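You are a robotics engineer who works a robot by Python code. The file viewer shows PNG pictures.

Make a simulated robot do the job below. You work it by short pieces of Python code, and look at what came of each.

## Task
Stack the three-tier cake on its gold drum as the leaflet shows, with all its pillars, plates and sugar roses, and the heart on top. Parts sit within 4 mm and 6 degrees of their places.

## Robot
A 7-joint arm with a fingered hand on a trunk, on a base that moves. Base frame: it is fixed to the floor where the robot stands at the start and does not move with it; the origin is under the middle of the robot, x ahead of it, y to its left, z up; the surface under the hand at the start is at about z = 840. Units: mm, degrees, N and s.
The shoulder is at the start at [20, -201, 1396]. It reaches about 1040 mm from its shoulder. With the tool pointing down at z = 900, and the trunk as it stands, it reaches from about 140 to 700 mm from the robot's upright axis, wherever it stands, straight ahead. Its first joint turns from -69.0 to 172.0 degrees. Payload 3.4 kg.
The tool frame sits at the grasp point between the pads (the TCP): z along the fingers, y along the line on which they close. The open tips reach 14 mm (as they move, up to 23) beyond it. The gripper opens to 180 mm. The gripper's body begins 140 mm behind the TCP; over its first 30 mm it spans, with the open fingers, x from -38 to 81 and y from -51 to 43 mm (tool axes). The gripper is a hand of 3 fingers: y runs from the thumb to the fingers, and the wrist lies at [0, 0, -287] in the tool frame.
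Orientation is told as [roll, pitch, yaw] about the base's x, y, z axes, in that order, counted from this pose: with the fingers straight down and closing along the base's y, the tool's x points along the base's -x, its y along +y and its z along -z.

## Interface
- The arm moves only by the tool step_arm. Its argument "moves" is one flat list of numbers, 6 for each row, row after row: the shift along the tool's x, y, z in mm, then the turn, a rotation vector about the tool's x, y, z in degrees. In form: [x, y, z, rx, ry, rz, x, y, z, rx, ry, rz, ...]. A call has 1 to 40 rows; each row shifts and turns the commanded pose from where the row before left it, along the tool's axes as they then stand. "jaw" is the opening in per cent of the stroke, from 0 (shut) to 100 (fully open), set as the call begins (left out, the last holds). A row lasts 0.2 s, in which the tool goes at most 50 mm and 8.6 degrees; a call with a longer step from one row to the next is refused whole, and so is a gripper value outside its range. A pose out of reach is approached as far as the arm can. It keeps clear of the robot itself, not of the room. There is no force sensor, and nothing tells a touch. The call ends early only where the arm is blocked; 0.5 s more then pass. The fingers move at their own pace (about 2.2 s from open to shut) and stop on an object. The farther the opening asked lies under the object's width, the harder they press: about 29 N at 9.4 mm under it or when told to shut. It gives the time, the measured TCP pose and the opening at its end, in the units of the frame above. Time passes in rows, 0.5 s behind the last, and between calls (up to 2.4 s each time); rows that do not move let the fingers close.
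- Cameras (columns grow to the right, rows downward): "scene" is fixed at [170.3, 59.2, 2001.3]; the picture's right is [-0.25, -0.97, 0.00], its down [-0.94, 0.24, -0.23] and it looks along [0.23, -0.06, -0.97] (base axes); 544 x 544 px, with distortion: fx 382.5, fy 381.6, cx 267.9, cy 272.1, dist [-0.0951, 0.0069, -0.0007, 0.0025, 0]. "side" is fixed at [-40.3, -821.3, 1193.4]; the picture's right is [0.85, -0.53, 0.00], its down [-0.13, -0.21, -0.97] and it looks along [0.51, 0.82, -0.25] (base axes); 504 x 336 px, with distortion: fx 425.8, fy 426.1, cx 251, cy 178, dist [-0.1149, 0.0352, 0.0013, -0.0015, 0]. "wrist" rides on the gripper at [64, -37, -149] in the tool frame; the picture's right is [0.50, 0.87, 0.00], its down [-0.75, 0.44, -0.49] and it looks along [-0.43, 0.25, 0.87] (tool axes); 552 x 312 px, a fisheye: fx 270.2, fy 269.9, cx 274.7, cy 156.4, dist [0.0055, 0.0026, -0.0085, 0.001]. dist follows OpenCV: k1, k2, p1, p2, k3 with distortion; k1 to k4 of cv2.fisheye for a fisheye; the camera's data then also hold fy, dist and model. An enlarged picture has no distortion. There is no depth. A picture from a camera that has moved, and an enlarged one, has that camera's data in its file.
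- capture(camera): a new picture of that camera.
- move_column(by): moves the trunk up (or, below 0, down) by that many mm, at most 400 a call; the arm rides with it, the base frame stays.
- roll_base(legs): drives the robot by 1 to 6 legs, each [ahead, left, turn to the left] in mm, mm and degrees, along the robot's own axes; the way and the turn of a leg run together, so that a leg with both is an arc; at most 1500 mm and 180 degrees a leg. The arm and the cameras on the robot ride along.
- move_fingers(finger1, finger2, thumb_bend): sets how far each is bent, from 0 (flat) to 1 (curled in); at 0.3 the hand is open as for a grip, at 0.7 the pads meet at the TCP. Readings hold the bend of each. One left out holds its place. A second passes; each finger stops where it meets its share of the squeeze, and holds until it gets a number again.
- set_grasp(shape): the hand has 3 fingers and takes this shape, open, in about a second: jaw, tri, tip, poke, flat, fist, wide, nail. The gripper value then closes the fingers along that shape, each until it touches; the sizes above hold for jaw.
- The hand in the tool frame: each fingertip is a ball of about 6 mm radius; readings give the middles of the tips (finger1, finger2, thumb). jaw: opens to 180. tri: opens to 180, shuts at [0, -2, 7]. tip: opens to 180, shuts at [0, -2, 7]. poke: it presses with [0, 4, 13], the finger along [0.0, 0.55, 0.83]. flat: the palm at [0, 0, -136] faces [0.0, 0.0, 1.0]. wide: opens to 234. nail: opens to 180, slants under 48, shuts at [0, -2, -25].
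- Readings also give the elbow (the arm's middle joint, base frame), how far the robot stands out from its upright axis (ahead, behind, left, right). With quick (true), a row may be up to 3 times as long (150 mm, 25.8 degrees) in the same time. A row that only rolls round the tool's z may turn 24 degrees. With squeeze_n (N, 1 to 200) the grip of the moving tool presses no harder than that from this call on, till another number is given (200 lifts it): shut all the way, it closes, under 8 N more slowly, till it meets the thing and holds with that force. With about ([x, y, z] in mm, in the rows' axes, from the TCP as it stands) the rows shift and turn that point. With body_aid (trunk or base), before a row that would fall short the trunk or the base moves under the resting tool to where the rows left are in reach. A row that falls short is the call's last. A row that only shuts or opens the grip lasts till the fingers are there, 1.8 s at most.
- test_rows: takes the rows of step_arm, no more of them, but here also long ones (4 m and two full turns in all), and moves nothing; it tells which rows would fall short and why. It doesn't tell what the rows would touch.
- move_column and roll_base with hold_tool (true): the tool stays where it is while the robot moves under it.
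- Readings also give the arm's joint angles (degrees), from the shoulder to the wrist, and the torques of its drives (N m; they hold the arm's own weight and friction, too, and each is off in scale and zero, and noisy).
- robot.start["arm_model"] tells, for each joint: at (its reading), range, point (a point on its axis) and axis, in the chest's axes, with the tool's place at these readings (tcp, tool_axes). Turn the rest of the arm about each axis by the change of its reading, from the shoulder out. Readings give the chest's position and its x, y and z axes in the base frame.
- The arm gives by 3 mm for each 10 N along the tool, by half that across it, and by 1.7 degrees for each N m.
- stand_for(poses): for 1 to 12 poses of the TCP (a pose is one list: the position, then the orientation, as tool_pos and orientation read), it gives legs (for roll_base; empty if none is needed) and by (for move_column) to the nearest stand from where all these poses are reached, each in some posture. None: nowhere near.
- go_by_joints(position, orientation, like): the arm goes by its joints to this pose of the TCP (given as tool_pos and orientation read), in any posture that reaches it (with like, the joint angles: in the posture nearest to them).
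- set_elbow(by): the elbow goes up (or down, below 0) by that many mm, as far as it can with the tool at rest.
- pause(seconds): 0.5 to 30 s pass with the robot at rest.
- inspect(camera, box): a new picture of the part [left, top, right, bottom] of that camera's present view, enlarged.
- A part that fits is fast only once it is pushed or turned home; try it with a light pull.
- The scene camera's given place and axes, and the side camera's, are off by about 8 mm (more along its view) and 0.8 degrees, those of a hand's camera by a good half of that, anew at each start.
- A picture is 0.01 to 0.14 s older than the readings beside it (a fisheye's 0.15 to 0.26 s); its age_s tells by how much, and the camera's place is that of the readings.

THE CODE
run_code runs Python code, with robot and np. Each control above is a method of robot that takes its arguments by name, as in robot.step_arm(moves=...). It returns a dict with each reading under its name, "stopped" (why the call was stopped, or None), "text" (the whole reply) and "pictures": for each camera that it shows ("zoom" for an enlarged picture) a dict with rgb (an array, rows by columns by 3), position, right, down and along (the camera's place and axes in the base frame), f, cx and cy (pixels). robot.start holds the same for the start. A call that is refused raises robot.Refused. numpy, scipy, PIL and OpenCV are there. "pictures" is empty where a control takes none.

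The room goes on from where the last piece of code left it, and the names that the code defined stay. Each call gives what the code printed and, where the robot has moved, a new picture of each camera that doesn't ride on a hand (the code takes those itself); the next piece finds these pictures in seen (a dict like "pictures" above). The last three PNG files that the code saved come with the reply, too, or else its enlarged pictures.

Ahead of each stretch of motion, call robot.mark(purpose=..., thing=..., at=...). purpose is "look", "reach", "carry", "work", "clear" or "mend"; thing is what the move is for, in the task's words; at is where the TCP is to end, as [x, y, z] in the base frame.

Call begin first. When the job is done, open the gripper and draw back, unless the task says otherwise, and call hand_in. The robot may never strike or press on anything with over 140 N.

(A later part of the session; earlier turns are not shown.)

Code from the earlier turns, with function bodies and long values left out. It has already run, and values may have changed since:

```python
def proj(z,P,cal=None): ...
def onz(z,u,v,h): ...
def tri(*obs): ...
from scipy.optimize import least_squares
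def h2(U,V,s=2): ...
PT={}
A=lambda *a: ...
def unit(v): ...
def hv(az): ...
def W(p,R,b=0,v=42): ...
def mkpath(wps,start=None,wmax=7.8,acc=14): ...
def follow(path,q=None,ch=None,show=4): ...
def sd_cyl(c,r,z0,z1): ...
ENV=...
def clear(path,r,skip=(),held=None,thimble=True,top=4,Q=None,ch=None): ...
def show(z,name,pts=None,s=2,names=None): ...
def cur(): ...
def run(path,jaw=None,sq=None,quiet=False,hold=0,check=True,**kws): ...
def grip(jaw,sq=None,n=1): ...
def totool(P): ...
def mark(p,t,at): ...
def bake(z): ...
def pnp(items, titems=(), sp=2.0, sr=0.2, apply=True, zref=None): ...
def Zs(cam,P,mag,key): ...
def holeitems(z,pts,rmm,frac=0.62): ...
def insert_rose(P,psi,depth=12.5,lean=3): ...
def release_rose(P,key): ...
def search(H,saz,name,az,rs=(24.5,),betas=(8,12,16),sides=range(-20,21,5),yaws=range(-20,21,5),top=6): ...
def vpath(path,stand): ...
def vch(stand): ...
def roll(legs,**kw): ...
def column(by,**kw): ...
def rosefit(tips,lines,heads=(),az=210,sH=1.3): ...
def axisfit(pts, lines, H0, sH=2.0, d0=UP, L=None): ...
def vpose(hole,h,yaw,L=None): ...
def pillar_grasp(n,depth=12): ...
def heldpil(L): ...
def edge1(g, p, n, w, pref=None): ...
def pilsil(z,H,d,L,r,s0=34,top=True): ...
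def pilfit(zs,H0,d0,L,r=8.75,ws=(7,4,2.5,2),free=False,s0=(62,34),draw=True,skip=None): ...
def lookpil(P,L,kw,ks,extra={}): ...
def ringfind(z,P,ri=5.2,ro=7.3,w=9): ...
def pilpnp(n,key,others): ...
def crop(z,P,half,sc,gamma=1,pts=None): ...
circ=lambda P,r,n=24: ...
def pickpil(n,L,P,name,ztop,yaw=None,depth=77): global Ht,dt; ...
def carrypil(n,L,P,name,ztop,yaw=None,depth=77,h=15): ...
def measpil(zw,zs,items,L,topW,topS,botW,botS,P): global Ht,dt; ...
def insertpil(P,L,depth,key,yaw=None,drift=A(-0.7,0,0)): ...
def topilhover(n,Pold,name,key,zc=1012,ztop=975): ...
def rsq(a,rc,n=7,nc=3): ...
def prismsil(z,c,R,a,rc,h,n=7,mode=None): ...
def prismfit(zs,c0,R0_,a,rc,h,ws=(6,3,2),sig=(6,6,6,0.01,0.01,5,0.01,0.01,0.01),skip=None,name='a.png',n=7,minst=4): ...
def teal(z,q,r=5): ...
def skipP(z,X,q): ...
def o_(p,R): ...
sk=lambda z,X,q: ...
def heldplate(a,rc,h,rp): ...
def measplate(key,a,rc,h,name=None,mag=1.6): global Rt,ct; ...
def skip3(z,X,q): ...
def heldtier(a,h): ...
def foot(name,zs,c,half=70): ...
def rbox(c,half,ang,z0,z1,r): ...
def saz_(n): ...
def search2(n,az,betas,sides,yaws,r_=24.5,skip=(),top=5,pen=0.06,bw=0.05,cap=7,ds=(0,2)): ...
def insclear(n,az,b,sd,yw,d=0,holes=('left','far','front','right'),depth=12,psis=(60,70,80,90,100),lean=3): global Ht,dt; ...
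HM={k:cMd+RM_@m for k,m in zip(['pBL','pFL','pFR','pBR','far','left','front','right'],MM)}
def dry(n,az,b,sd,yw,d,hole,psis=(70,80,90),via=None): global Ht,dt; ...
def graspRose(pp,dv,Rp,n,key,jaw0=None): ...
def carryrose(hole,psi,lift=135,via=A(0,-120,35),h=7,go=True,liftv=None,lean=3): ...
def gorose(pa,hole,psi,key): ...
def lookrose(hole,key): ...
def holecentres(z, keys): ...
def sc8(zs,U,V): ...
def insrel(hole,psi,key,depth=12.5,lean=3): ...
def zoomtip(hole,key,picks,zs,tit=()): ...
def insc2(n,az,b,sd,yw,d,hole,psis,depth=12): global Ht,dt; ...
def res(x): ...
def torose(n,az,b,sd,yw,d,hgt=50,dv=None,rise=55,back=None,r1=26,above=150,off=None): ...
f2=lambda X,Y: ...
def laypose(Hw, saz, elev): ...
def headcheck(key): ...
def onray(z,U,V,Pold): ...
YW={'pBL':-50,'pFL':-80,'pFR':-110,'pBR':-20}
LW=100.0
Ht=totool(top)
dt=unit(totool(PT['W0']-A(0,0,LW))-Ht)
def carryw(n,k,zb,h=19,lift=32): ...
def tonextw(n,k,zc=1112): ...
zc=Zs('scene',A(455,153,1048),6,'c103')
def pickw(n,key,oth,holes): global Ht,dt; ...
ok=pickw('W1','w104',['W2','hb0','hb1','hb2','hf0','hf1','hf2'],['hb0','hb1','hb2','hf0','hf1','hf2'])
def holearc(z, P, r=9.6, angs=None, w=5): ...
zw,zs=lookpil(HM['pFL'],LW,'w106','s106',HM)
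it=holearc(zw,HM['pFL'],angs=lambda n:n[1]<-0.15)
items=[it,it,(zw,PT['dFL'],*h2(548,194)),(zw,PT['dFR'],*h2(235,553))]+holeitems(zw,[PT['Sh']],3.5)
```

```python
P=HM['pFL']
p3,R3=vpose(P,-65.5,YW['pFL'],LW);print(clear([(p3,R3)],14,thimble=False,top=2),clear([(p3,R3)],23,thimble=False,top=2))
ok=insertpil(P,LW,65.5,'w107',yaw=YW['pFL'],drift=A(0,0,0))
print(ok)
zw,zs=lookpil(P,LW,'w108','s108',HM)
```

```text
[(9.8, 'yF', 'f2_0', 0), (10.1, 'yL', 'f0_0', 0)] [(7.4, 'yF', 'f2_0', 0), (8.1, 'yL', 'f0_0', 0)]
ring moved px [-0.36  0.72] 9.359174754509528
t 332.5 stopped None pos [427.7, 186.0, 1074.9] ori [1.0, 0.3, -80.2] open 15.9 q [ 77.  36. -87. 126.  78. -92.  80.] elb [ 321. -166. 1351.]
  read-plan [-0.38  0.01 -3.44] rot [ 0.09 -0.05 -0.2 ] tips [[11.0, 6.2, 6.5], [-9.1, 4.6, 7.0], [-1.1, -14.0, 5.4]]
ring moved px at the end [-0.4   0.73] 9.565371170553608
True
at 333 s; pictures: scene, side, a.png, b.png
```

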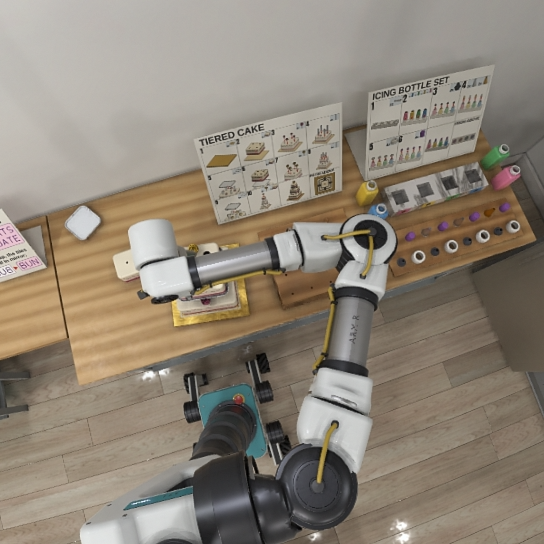

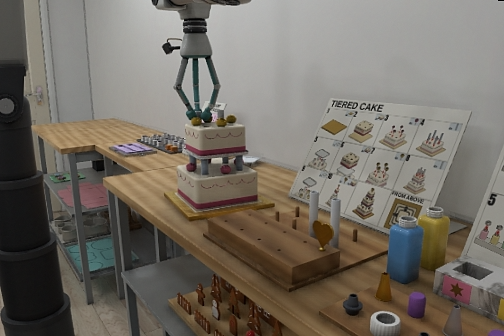

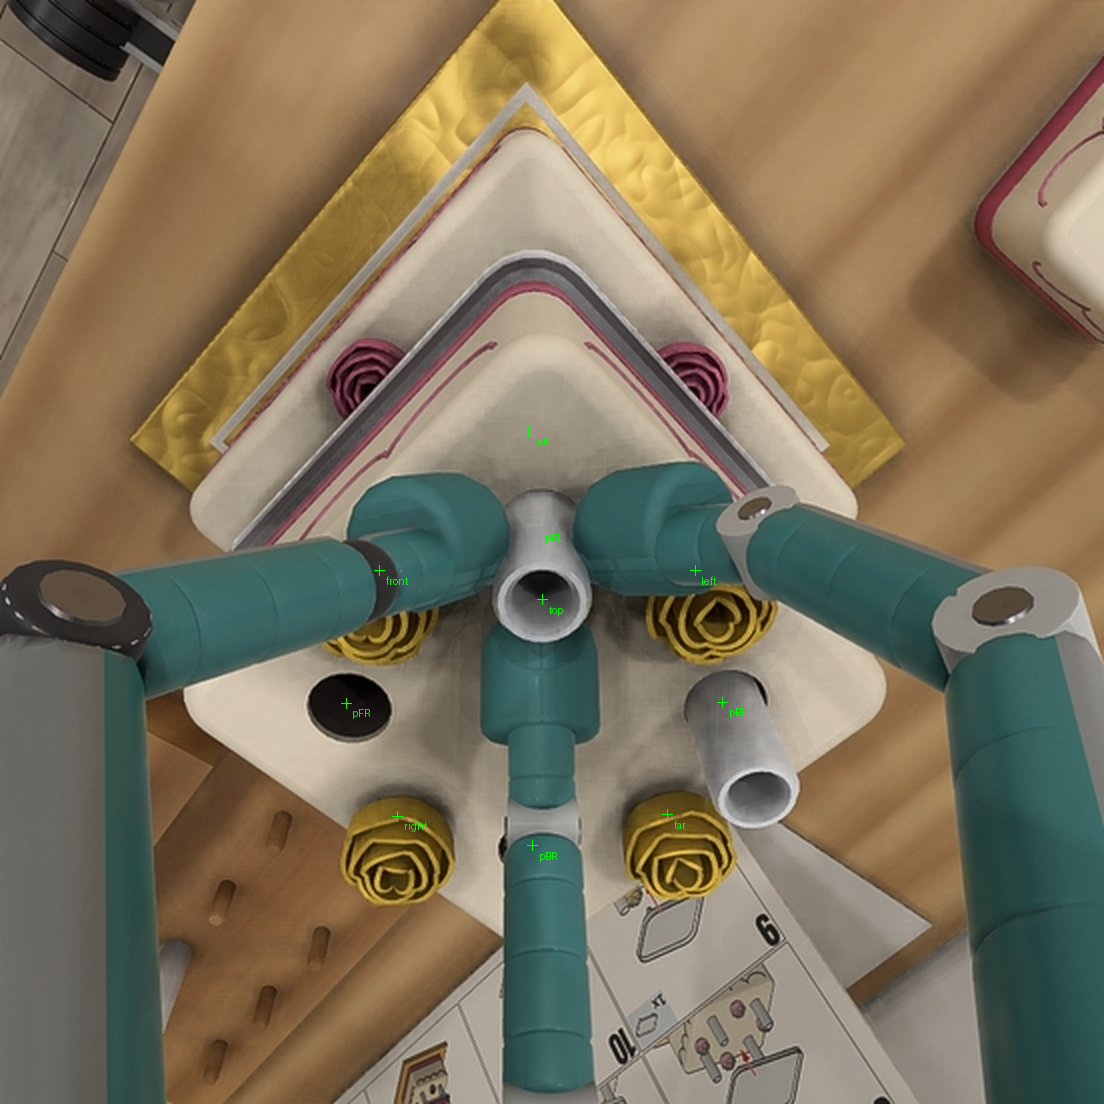

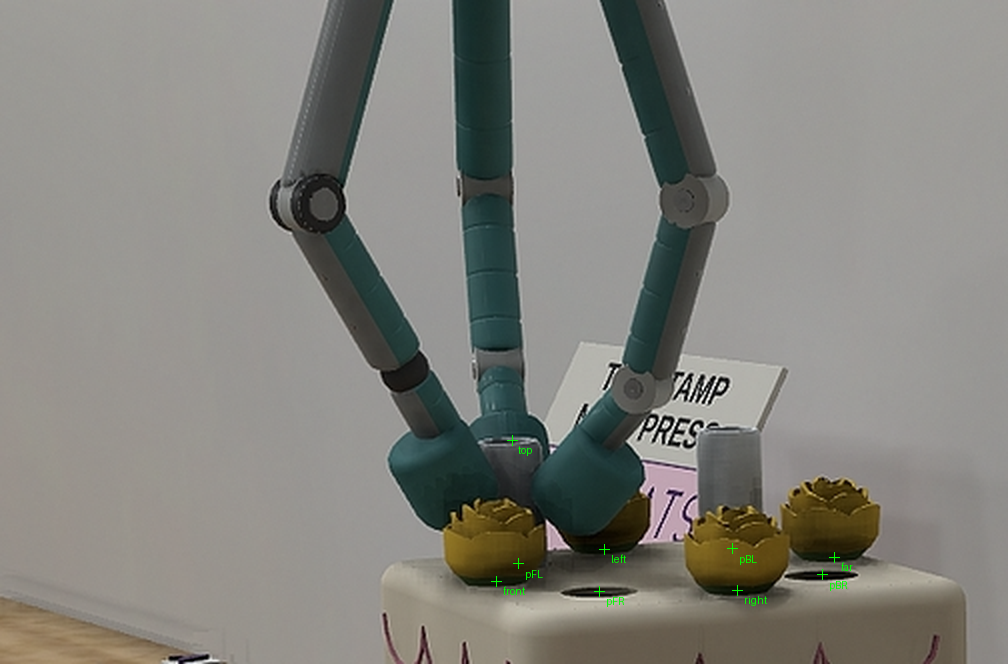

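```python
r=tonextw('W2','pFL')
zs=Zs('side',HM['pFL']+A(0,0,60),5,'s109');show(zs,'c.png',{**HM,'top':HM['pFL']+A(0,0,33)})
ok=r and pickw('W2','w110',['W3','hb1','hb2','hb3','hf1','hf2','hf3'],['hb1','hb2','hb3','hf0','hf1','hf2'])
if ok:
    r=carryw('W2','pBR',1095)
    if r: zw,zs=lookpil(HM['pBR'],LW,'w111','s111',HM)
```

```text
17 [(25.5, 'W2', 'f1_0', 13), (27.2, 'wpFL', 'f0_0', 0), (28.7, 'yR', 'f1_0', 0), (33.6, 'yF', 'f2_0', 0)]
grip: t 333.7 open 33.5 tips [[19.9, 11.0, 7.0], [-19.8, 11.2, 6.4], [0.7, -22.1, 7.0]] pos [425.7, 184.8, 1074.2] None
t 337.8 stopped None pos [491.3, -203.3, 981.3] ori [-0.3, 0.0, -62.2] open 33.7 q [ 68.  69. -87. 104.  78. -76.   8.] elb [ 155. -315. 1368.]
  read-plan [-1.37 -2.13 -2.01] rot [-0.14  0.27 -0.2 ] tips [[19.6, 11.9, 7.4], [-19.8, 11.2, 6.4], [0.7, -22.1, 7.0]]
pnp fix [-0.62  0.15 -0.07  0.02  0.05  0.02] res px [0.3 0.4 0.1 0.1 0.  0.  0.  0. ] pose [ 490.   -202.19  981.3 ]
grip: t 340.5 open 13.9 tips [[11.6, 8.1, 7.0], [-10.1, 6.1, 7.3], [-0.2, -11.9, 6.7]] pos [492.3, -201.0, 945.3] None
pnp fix [-0.56  0.22  1.17  0.    0.03  0.03] res px [0.1 0.1 0.2 0.1 0. ] pose [ 492.07 -200.66  945.95]
top shift [ 0.1   2.01 -0.01] 8.017569595986965 [ 1.    1.32 -2.05]
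17 [(17.0, 'yB', 'held', 13), (17.0, 'yR', 'held', 13), (18.2, 'mid', 'held', 13), (42.4, 'W3', 'held', 0)] [ 79.  66.  60.  25.  69.  16. 164.]
t 344.2 stopped None pos [483.3, 116.4, 1164.3] ori [0.6, 0.9, -20.1] open 14.4 q [ 86.  42. -80. 119.  91. -97.   7.] elb [ 304. -202. 1409.]
  read-plan [ 0.12 -1.11 -0.72] rot [ 0.18 -0.15 -0.11] tips [[13.1, 7.1, 6.7], [-10.1, 6.1, 7.3], [-0.2, -11.9, 6.7]]
at 344 s; pictures: scene, side, c.png, a.png, b.png
```

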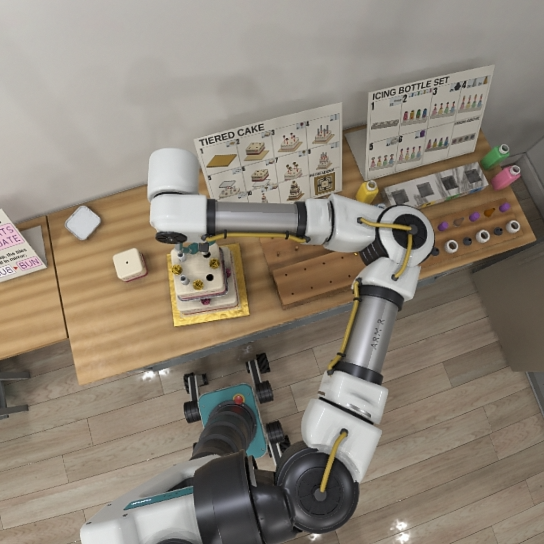

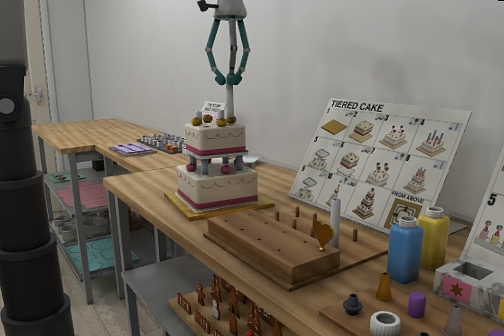

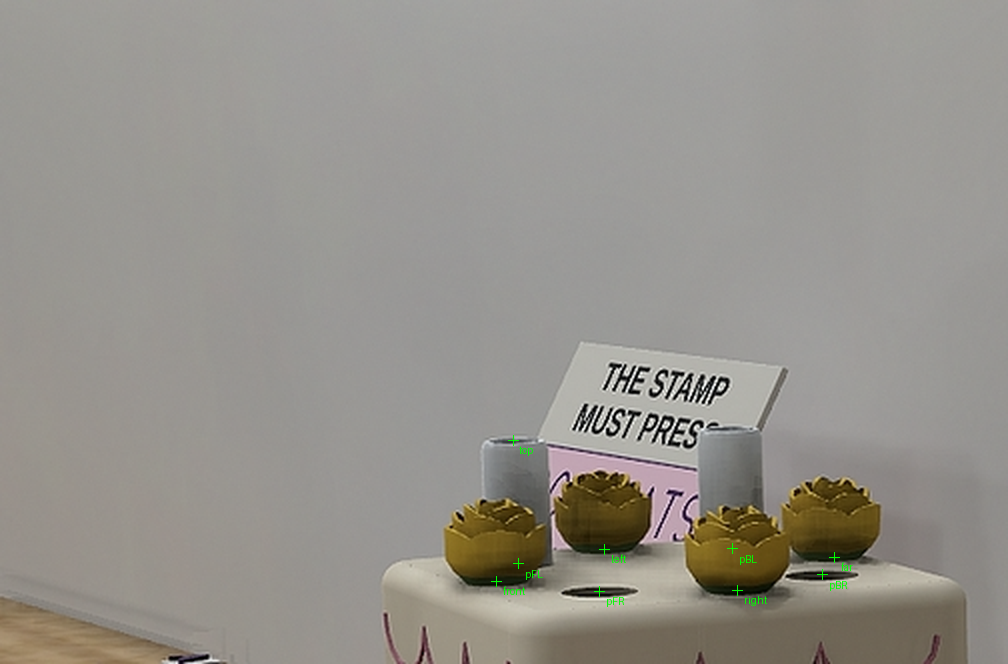

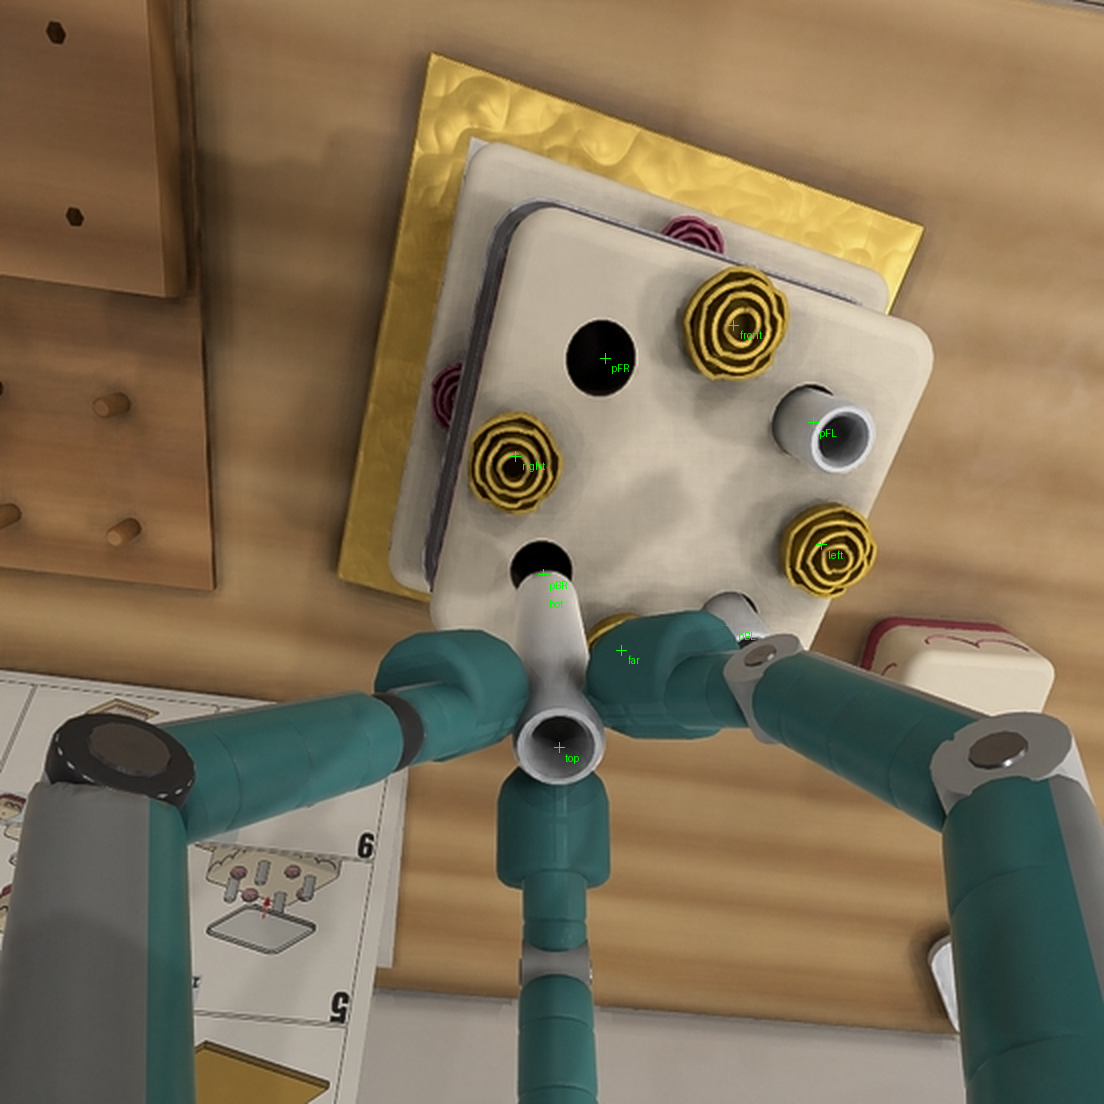

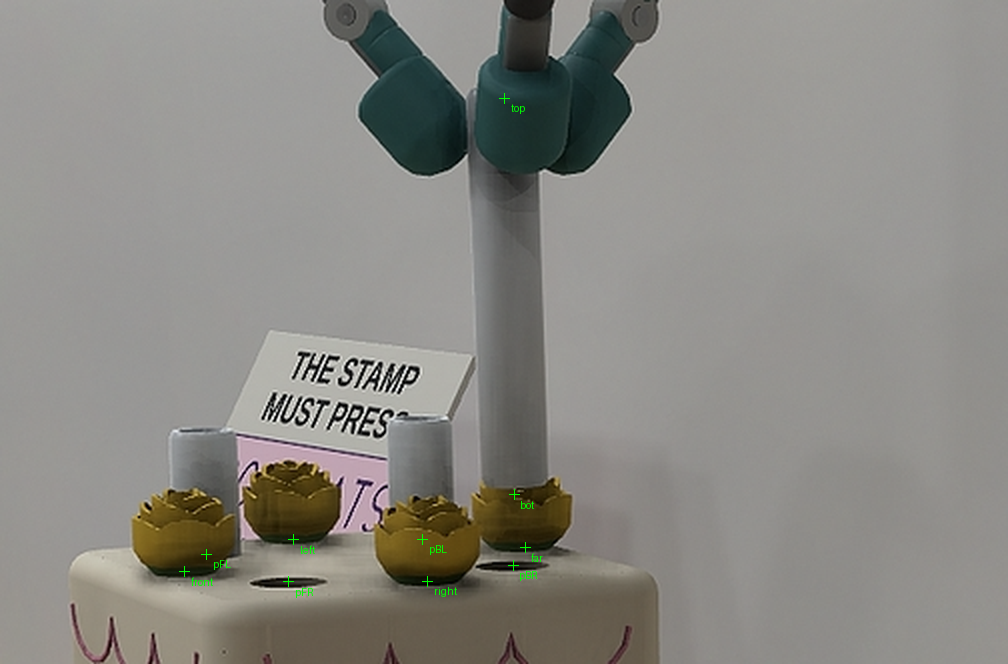

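```python
zw,zs=lookpil(HM['pBR'],LW,'w112','s112',HM)
it=holearc(zw,HM['pBR'],angs=lambda n:n[1]<-0.15)
items=[it,it,holearc(zw,HM['pFR']),(zw,PT['dFL'],*h2(924,225)),(zw,PT['dFR'],*h2(432,53))]
H0,bot=measpil(zw,zs,items,LW,(560,746),(502,90),(547,601),(515,485),HM['pBR'])
print(Ht,dt)
```

```text
arc 20 off [-1.09 -1.44] dr -0.13 rms 0.05
arc 45 off [-2.45  0.17] dr -0.24 rms 0.06
ring 559.8586703925516 746.7643287025132 9.723049376368854
pnp fix [-0.14  0.65  2.24  0.07  0.04 -0.17] res px [0.6 0.6 0.4 1.  0.6 0.5] pose [ 483.23  117.59 1166.56]
manual (array([ 482.5 ,  119.25, 1168.44]), [0.060718921422044624, 0.060718921422027686]) (array([ 484.85,  120.9 , 1068.61]), [0.10519537537449683, 0.10519537537451273])
top [ 482.42  119.25 1168.6 ] bot [ 484.41  120.65 1068.63] tilt deg [1.14 0.8 ] L 100.0 r 8.68 n 57 inl 52
foot-hole [ 1.68  1.59 20.53]
[ 1.29  1.33 -1.85] [-0.03  0.01  1.  ]
at 344 s; pictures: b.png, a.png
```

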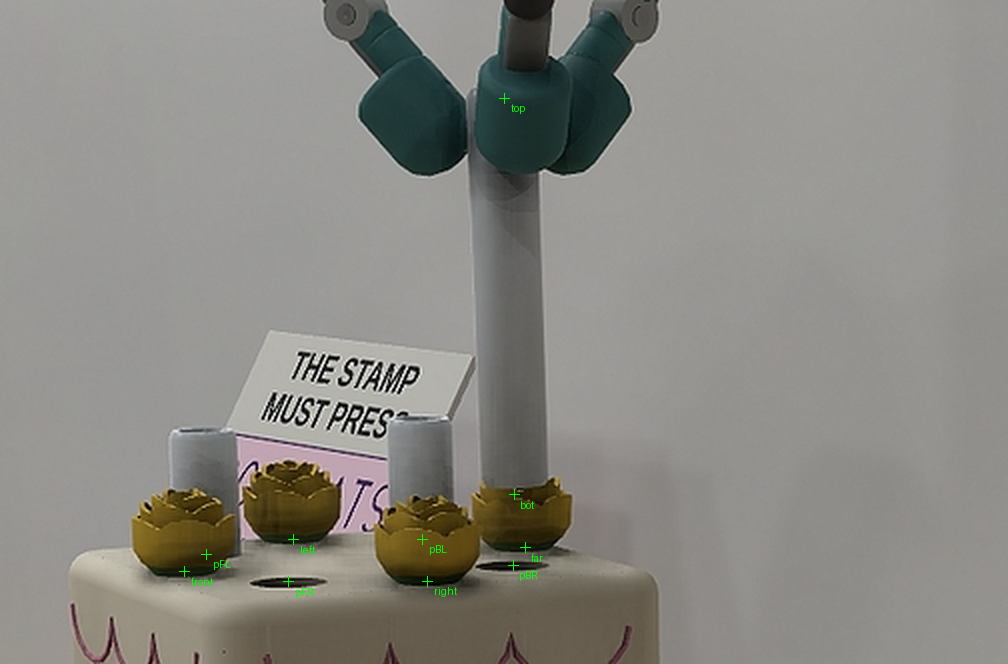

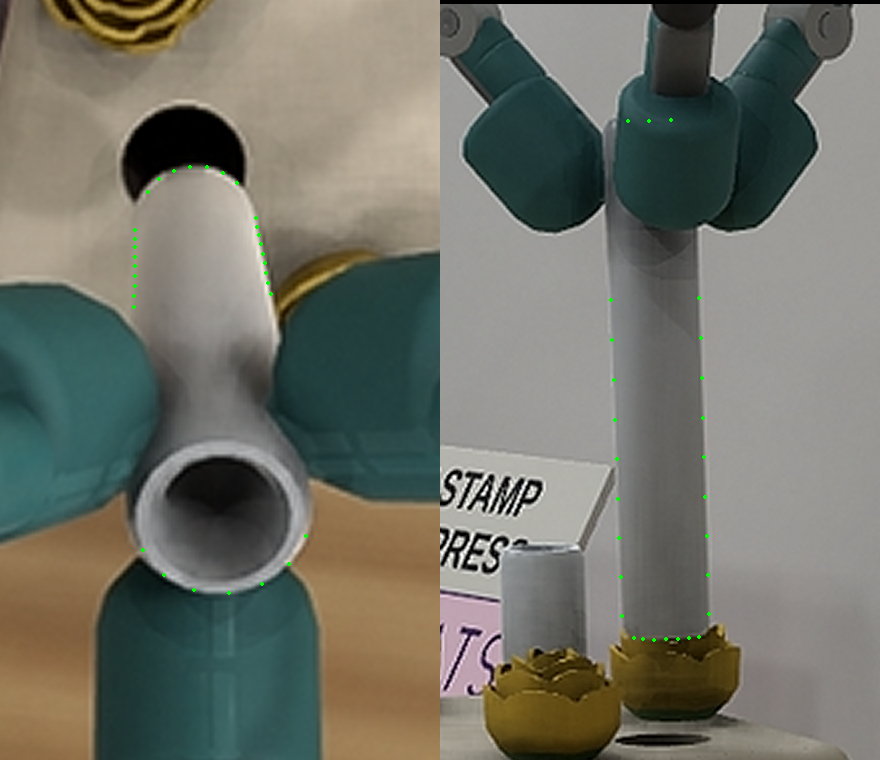

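```python
P=HM['pBR']
p3,R3=vpose(P,-65.5,YW['pBR'],LW);print(clear([(p3,R3)],14,thimble=False,top=2),clear([(p3,R3)],23,thimble=False,top=2))
ok=insertpil(P,LW,65.5,'w113',yaw=YW['pBR'],drift=A(0,0,0))
print(ok)
zw,zs=lookpil(P,LW,'w114','s114',HM)
```

```text
[(12.6, 'yR', 'f2_0', 0), (12.9, 'yB', 'f1_0', 0)] [(11.0, 'yB', 'f1_0', 0), (11.3, 'yR', 'f2_0', 0)]
ring moved px [-1.05  1.  ] 9.346176627359831
t 347.4 stopped None pos [482.6, 118.0, 1078.7] ori [-0.7, 1.5, -19.8] open 14.5 q [ 78.  41. -85. 117.  82. -92.   5.] elb [ 301. -198. 1366.]
  read-plan [-0.82  0.62 -2.03] rot [-0.21 -0.1   0.21] tips [[12.0, 6.2, 6.6], [-10.1, 6.1, 7.3], [-0.2, -11.9, 6.7]]
ring moved px at the end [-1.17  0.96] 9.516728072260959
True
at 347 s; pictures: scene, side, a.png, b.png
```

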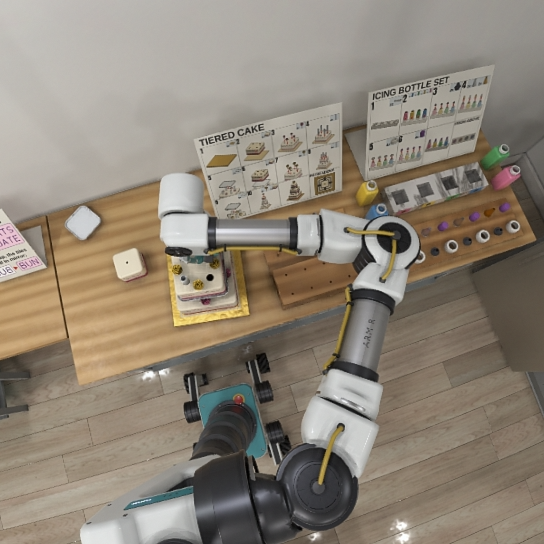

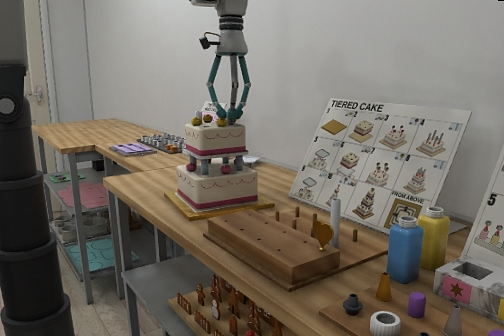

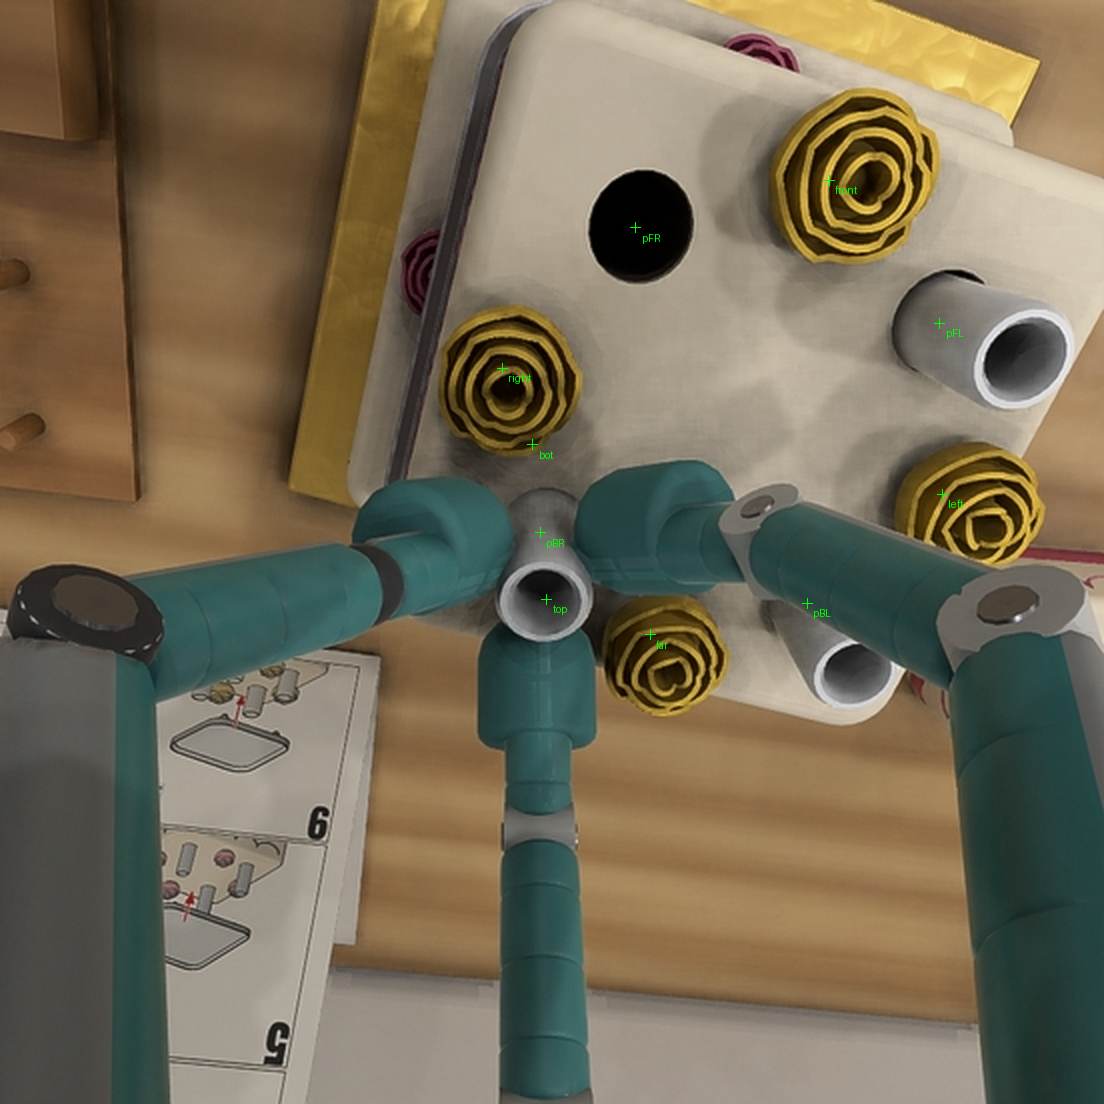

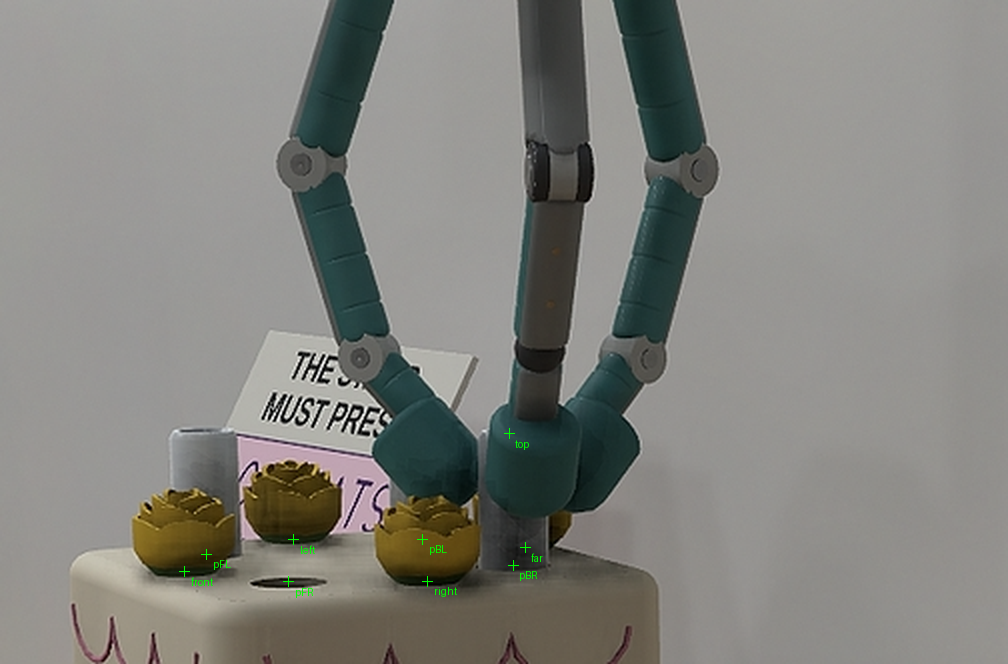

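```python
r=tonextw('W3','pBR')
zs=Zs('side',HM['pBR']+A(0,0,60),5,'s115');show(zs,'c.png',{**HM,'top':HM['pBR']+A(0,0,33)})
ok=r and pickw('W3','w116',['hb1','hb2','hb3','hf1','hf2','hf3'],['hb1','hb2','hb3','hf1','hf2','hf3'])
if ok:
    r=carryw('W3','pFR',1095)
    if r: zw,zs=lookpil(HM['pFR'],LW,'w117','s117',HM)
```

```text
17 [(25.5, 'W3', 'f1_0', 13), (28.3, 'wpBR', 'f0_0', 0), (34.4, 'yR', 'f0_0', 0), (51.1, 'mid', 'f0_0', 0)]
grip: t 348.6 open 34.7 tips [[20.3, 10.8, 7.3], [-19.3, 11.0, 6.5], [-0.2, -23.2, 6.7]] pos [482.6, 117.7, 1078.7] None
t 352.4 stopped None pos [496.0, -264.0, 982.1] ori [0.1, 0.1, -61.8] open 35.1 q [ 69.  71. -86.  97.  81. -75.  -2.] elb [ 141. -320. 1370.]
  read-plan [ 0.92 -3.11 -1.22] rot [ 0.14 -0.04  0.2 ] tips [[20.3, 10.8, 7.3], [-19.3, 11.0, 6.5], [-0.2, -23.2, 6.7]]
pnp fix [-0.76  0.76  1.84  0.02  0.05  0.05] res px [0.1 0.1 0.1 0.1 0.1 0. ] pose [ 495.62 -261.83  983.04]
grip: t 355.2 open 15.1 tips [[11.1, 7.0, 7.3], [-11.5, 5.6, 6.8], [-0.6, -13.5, 7.2]] pos [494.8, -261.1, 943.9] None
pnp fix [-0.49  0.25  0.25  0.    0.01 -0.  ] res px [0.  0.1 0.1 0.  0. ] pose [ 494.2  -260.58  944.24]
top shift [-0.23  0.44 -0.02] 9.000237695259088 [-0.19  0.62 -3.76]
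19 [(17.0, 'yF', 'held', 15), (17.0, 'yR', 'held', 15), (18.2, 'mid', 'held', 15), (44.6, 'wpBR', 'held', 15)] [77. 68. 59. 14. 67. 16. 67.]
t 359.6 stopped None pos [421.2, 127.0, 1163.4] ori [0.0, 0.4, -109.8] open 15.3 q [ 86.  44. -82. 131.  91. -96. 106.] elb [ 294. -214. 1411.]
  read-plan [0.9  1.26 0.06] rot [ 0.16 -0.14  0.2 ] tips [[11.5, 6.6, 7.1], [-11.5, 5.6, 6.8], [-0.6, -13.5, 7.2]]
at 360 s; pictures: scene, side, c.png, a.png, b.png
```

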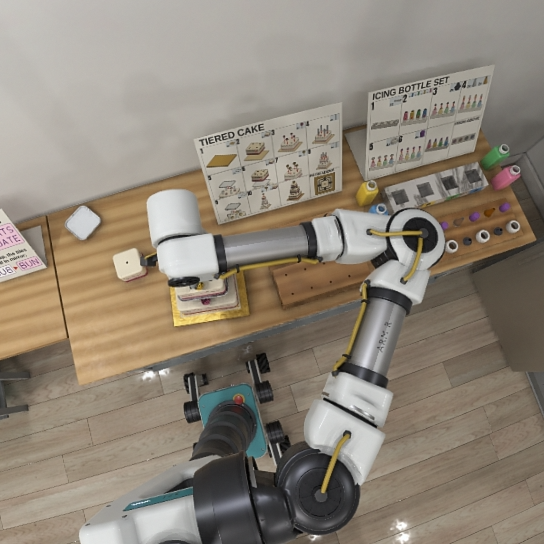

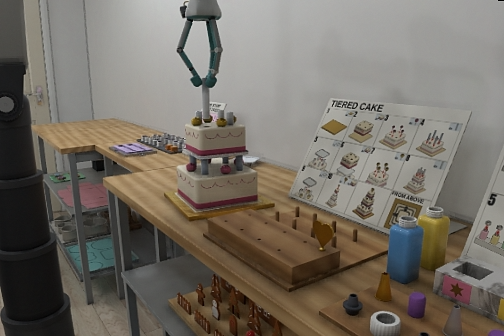

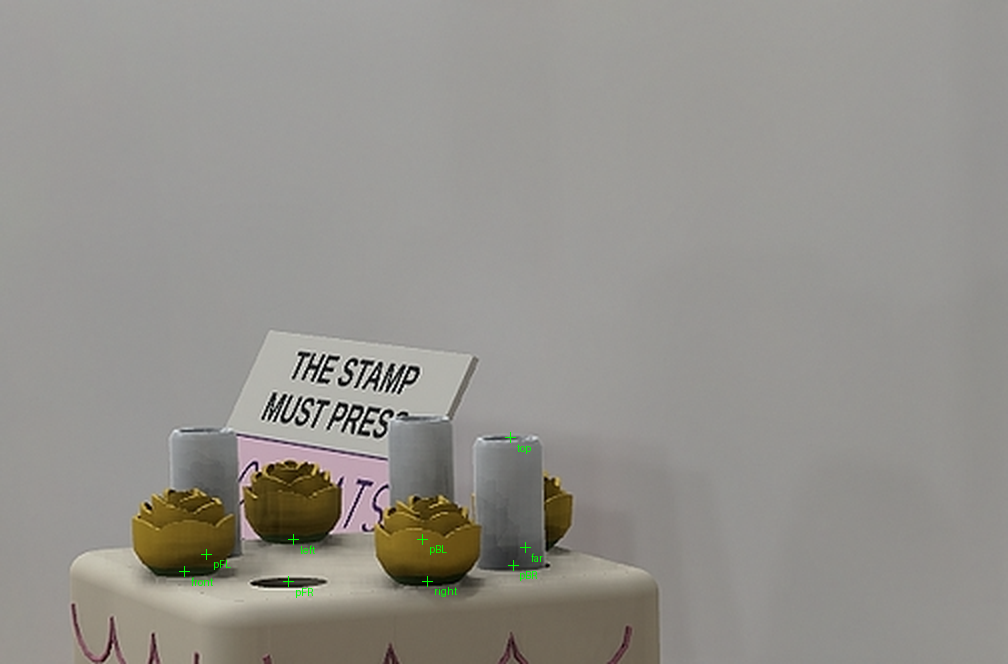

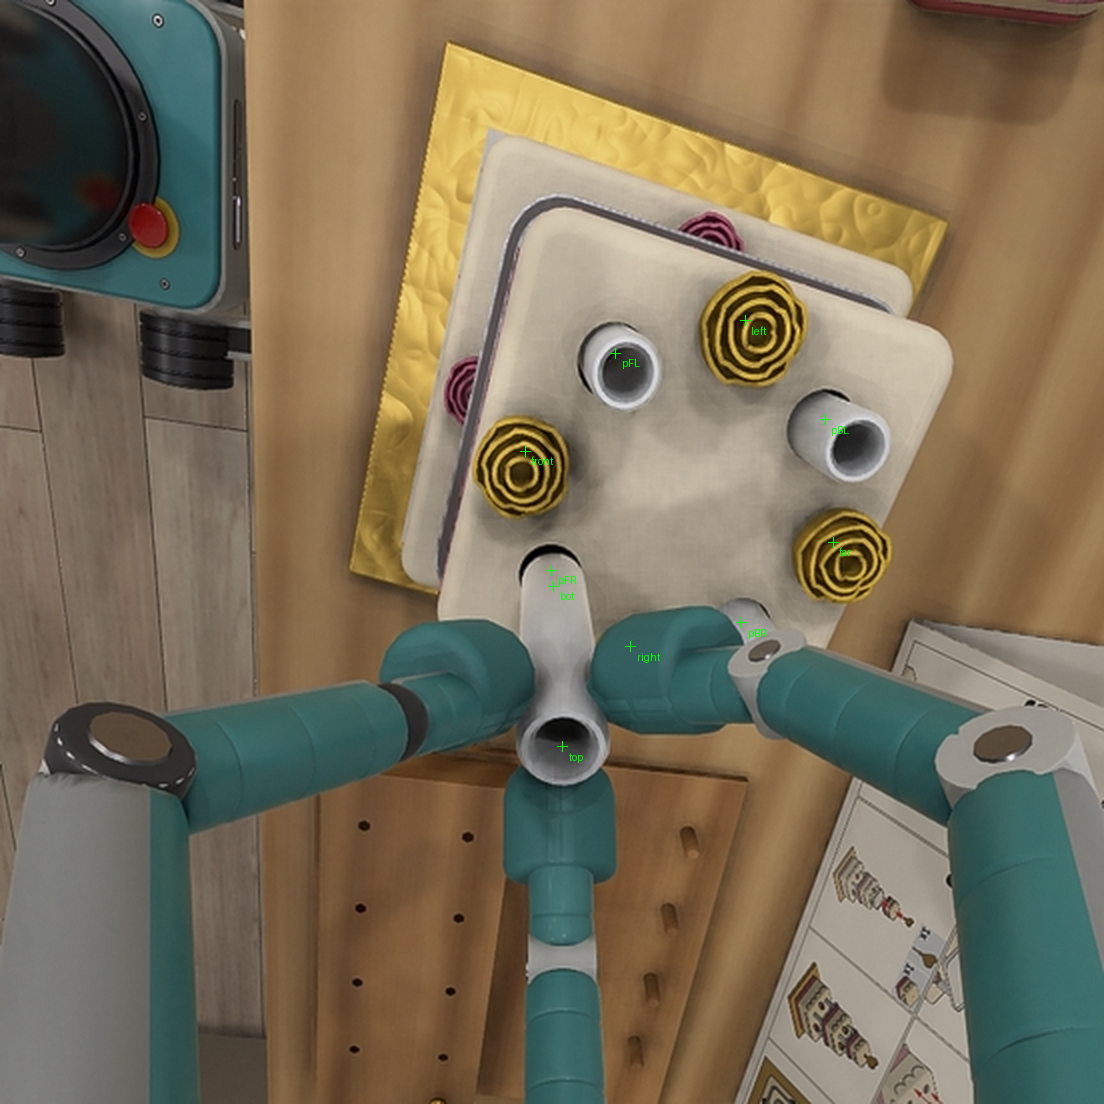

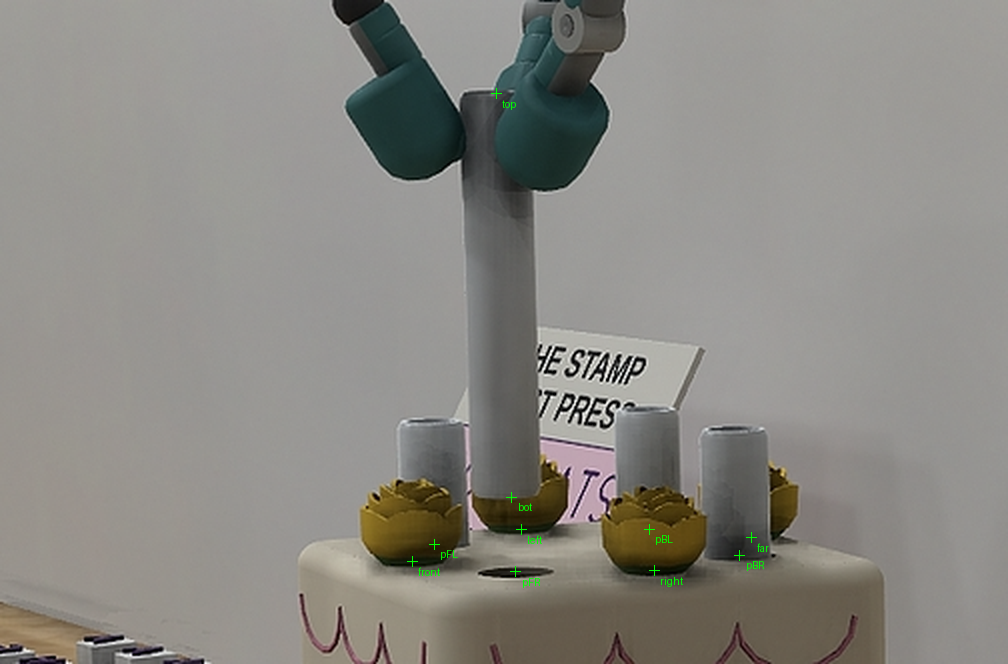

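```python
zw,zs=lookpil(HM['pFR'],LW,'w118','s118',HM)
it=(zw,HM['pFR'],*h2(550,576))
try: it=holearc(zw,HM['pFR'],angs=lambda n:n[1]<-0.3,w=3)
except Exception as e: print(e)
print((np.array(it[2:])+.5)*2-.5)
items=[it,it,(zw,PT['dFL'],*h2(447,42)),(zw,PT['dFR'],*h2(350,572))]+holeitems(zw,[PT[k] for k in ['hf0','hb0','hf1','hb1']],3.5)
H0,bot=measpil(zw,zs,items,LW,(564,746),(496,93),(552,586),(506,495),HM['pFR'])
print(Ht,dt)
```

```text
arc 9 off [-0.84  2.96] dr 0.12 rms 0.08
[545.17 580.44]
ring 557.7585765536498 751.4255519434627 9.297158094861171
pnp fix [ 0.76  1.9  -0.17 -0.15  0.36  0.26] res px [0.4 0.4 2.3 1.4 0.6 0.3 0.7 0.3 0.6] pose [ 420.83  128.39 1162.95]
manual (array([ 422.22,  129.43, 1167.01]), [0.11529739337169596, 0.11529739337174726]) (array([ 421.31,  129.61, 1067.23]), [0.37079096062174877, 0.37079096062155226])
top [ 421.88  129.35 1167.02] bot [ 420.41  128.92 1067.04] tilt deg [-0.84 -0.24] L 100.0 r 8.83 n 57 inl 55
foot-hole [-0.4   3.59 18.93]
[ 1.44  0.95 -4.07] [-0.01 -0.01  1.  ]
at 360 s; pictures: b.png, a.png
```

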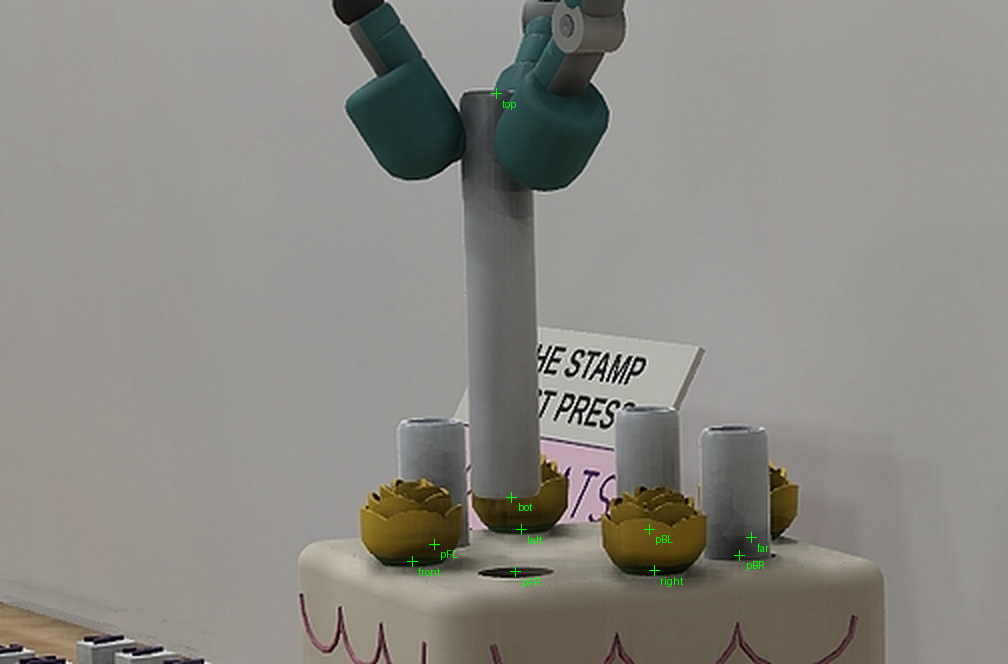

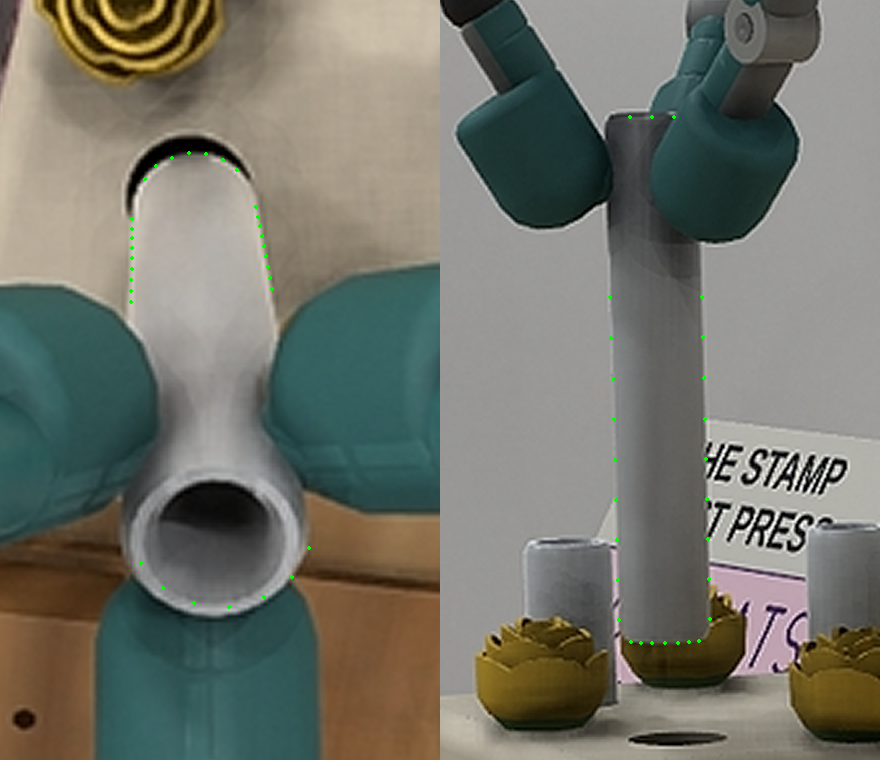

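```python
zw,zs=lookpil(HM['pFR'],LW,'w119','s119',{'pFR':HM['pFR'],'dFL':PT['dFL'],'dFR':PT['dFR']})
```

```text
at 360 s; pictures: a.png, b.png
```

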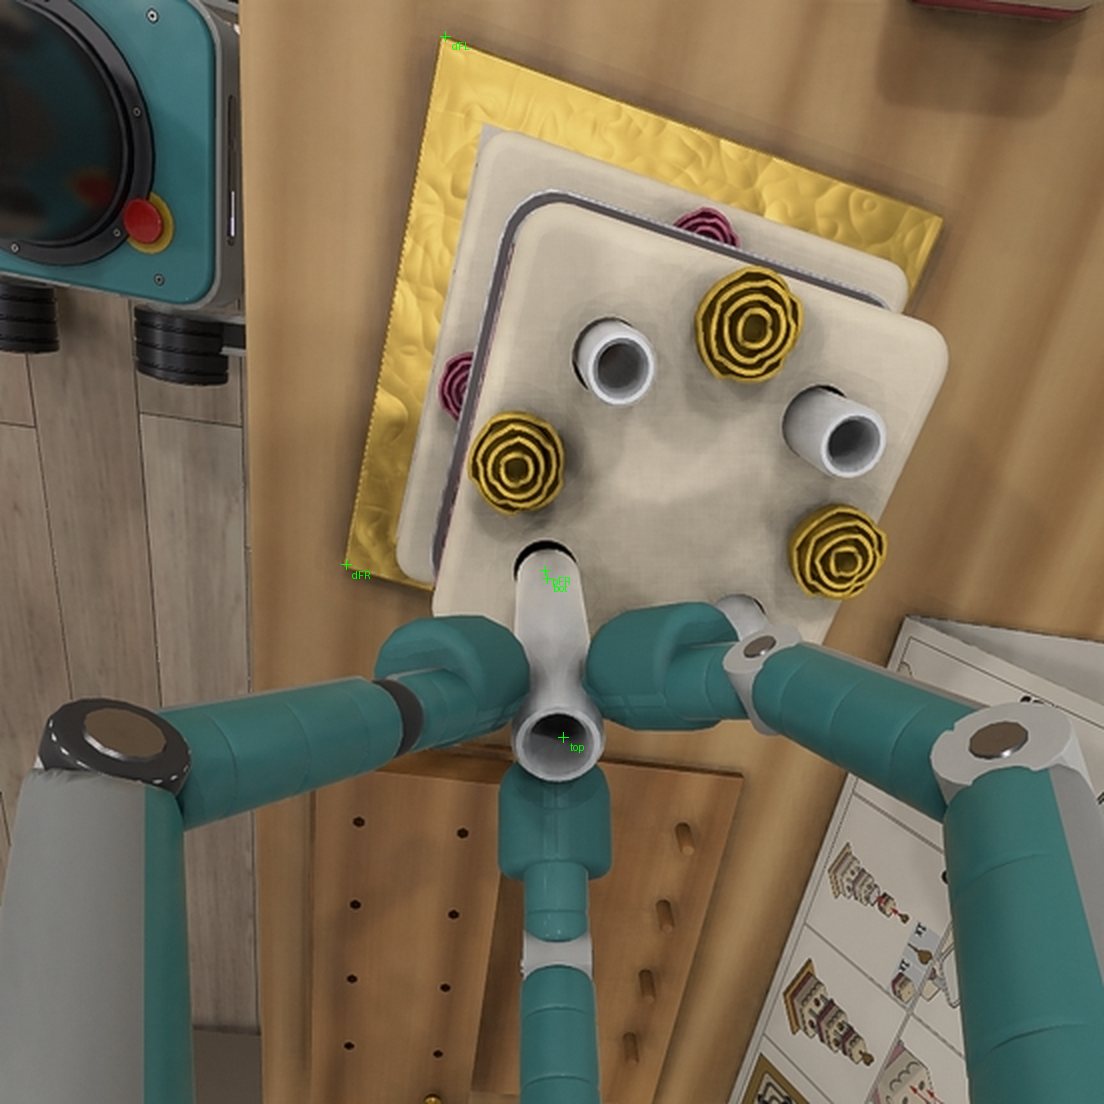

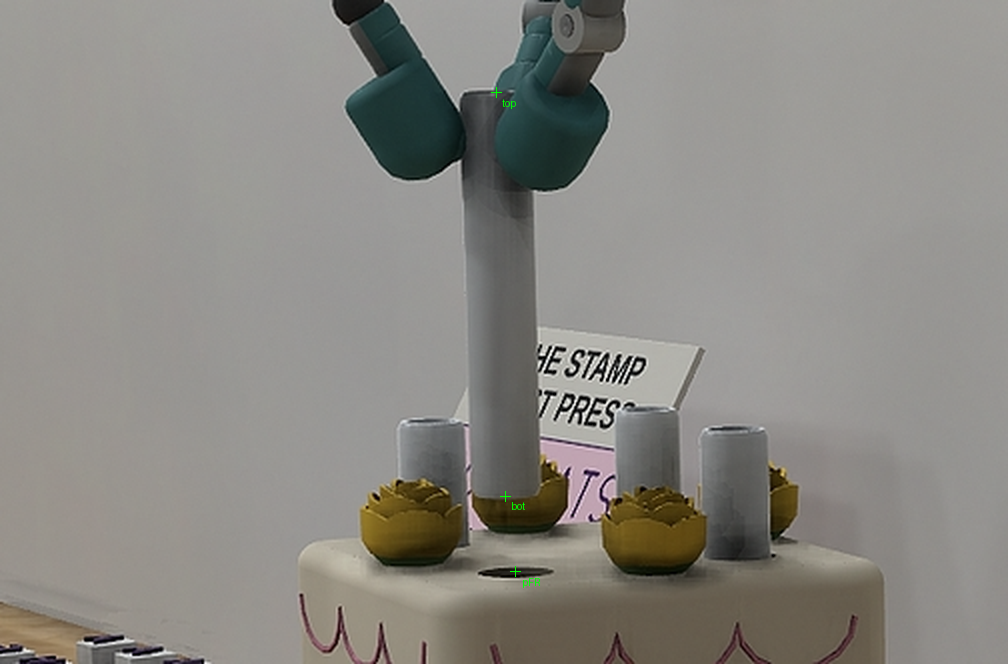

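```python
it=holearc(zw,HM['pFR'],angs=lambda n:n[1]<-0.3,w=2.5)
u,v,s=ringfind(zw,cur()[0]+cur()[1]@Ht,w=10);topW=((u+.5)*2-.5,(v+.5)*2-.5)
Ht=totool(tri((zw,u,v),(zs,*h2(496,93)))[0])
items=[it,it,(zw,PT['dFL'],*h2(442.5,38)),(zw,PT['dFR'],*h2(345,568))]+holeitems(zw,[PT[k] for k in ['hf0','hb0','hf1','hb1']],3.5)
H0,bot=measpil(zw,zs,items,LW,topW,(496,93),(547,582),(506,495),HM['pFR'])
print(Ht,dt)
```

```text
arc 9 off [-0.21  0.32] dr 0.1 rms 0.07
ring 557.8959915928368 743.041747118602 9.090801902478763
pnp fix [-0.03  0.05  0.01  0.1  -0.14 -0.14] res px [0.2 0.2 0.2 0.9 0.3 0.2 0.1 0.3 0.2] pose [ 420.79  128.44 1162.96]
manual (array([ 421.39,  128.09, 1166.99]), [0.05345402774374614, 0.05345402774374726]) (array([ 420.47,  128.22, 1067.39]), [0.2199192503043248, 0.21991925030409087])
top [ 421.37  128.36 1167.12] bot [ 420.68  129.23 1067.13] tilt deg [-0.39  0.5 ] L 100.0 r 8.85 n 57 inl 57
foot-hole [-0.13  3.91 19.03]
[-0.12  0.67 -4.04] [ 0.01 -0.01  1.  ]
at 360 s; pictures: a.png
```

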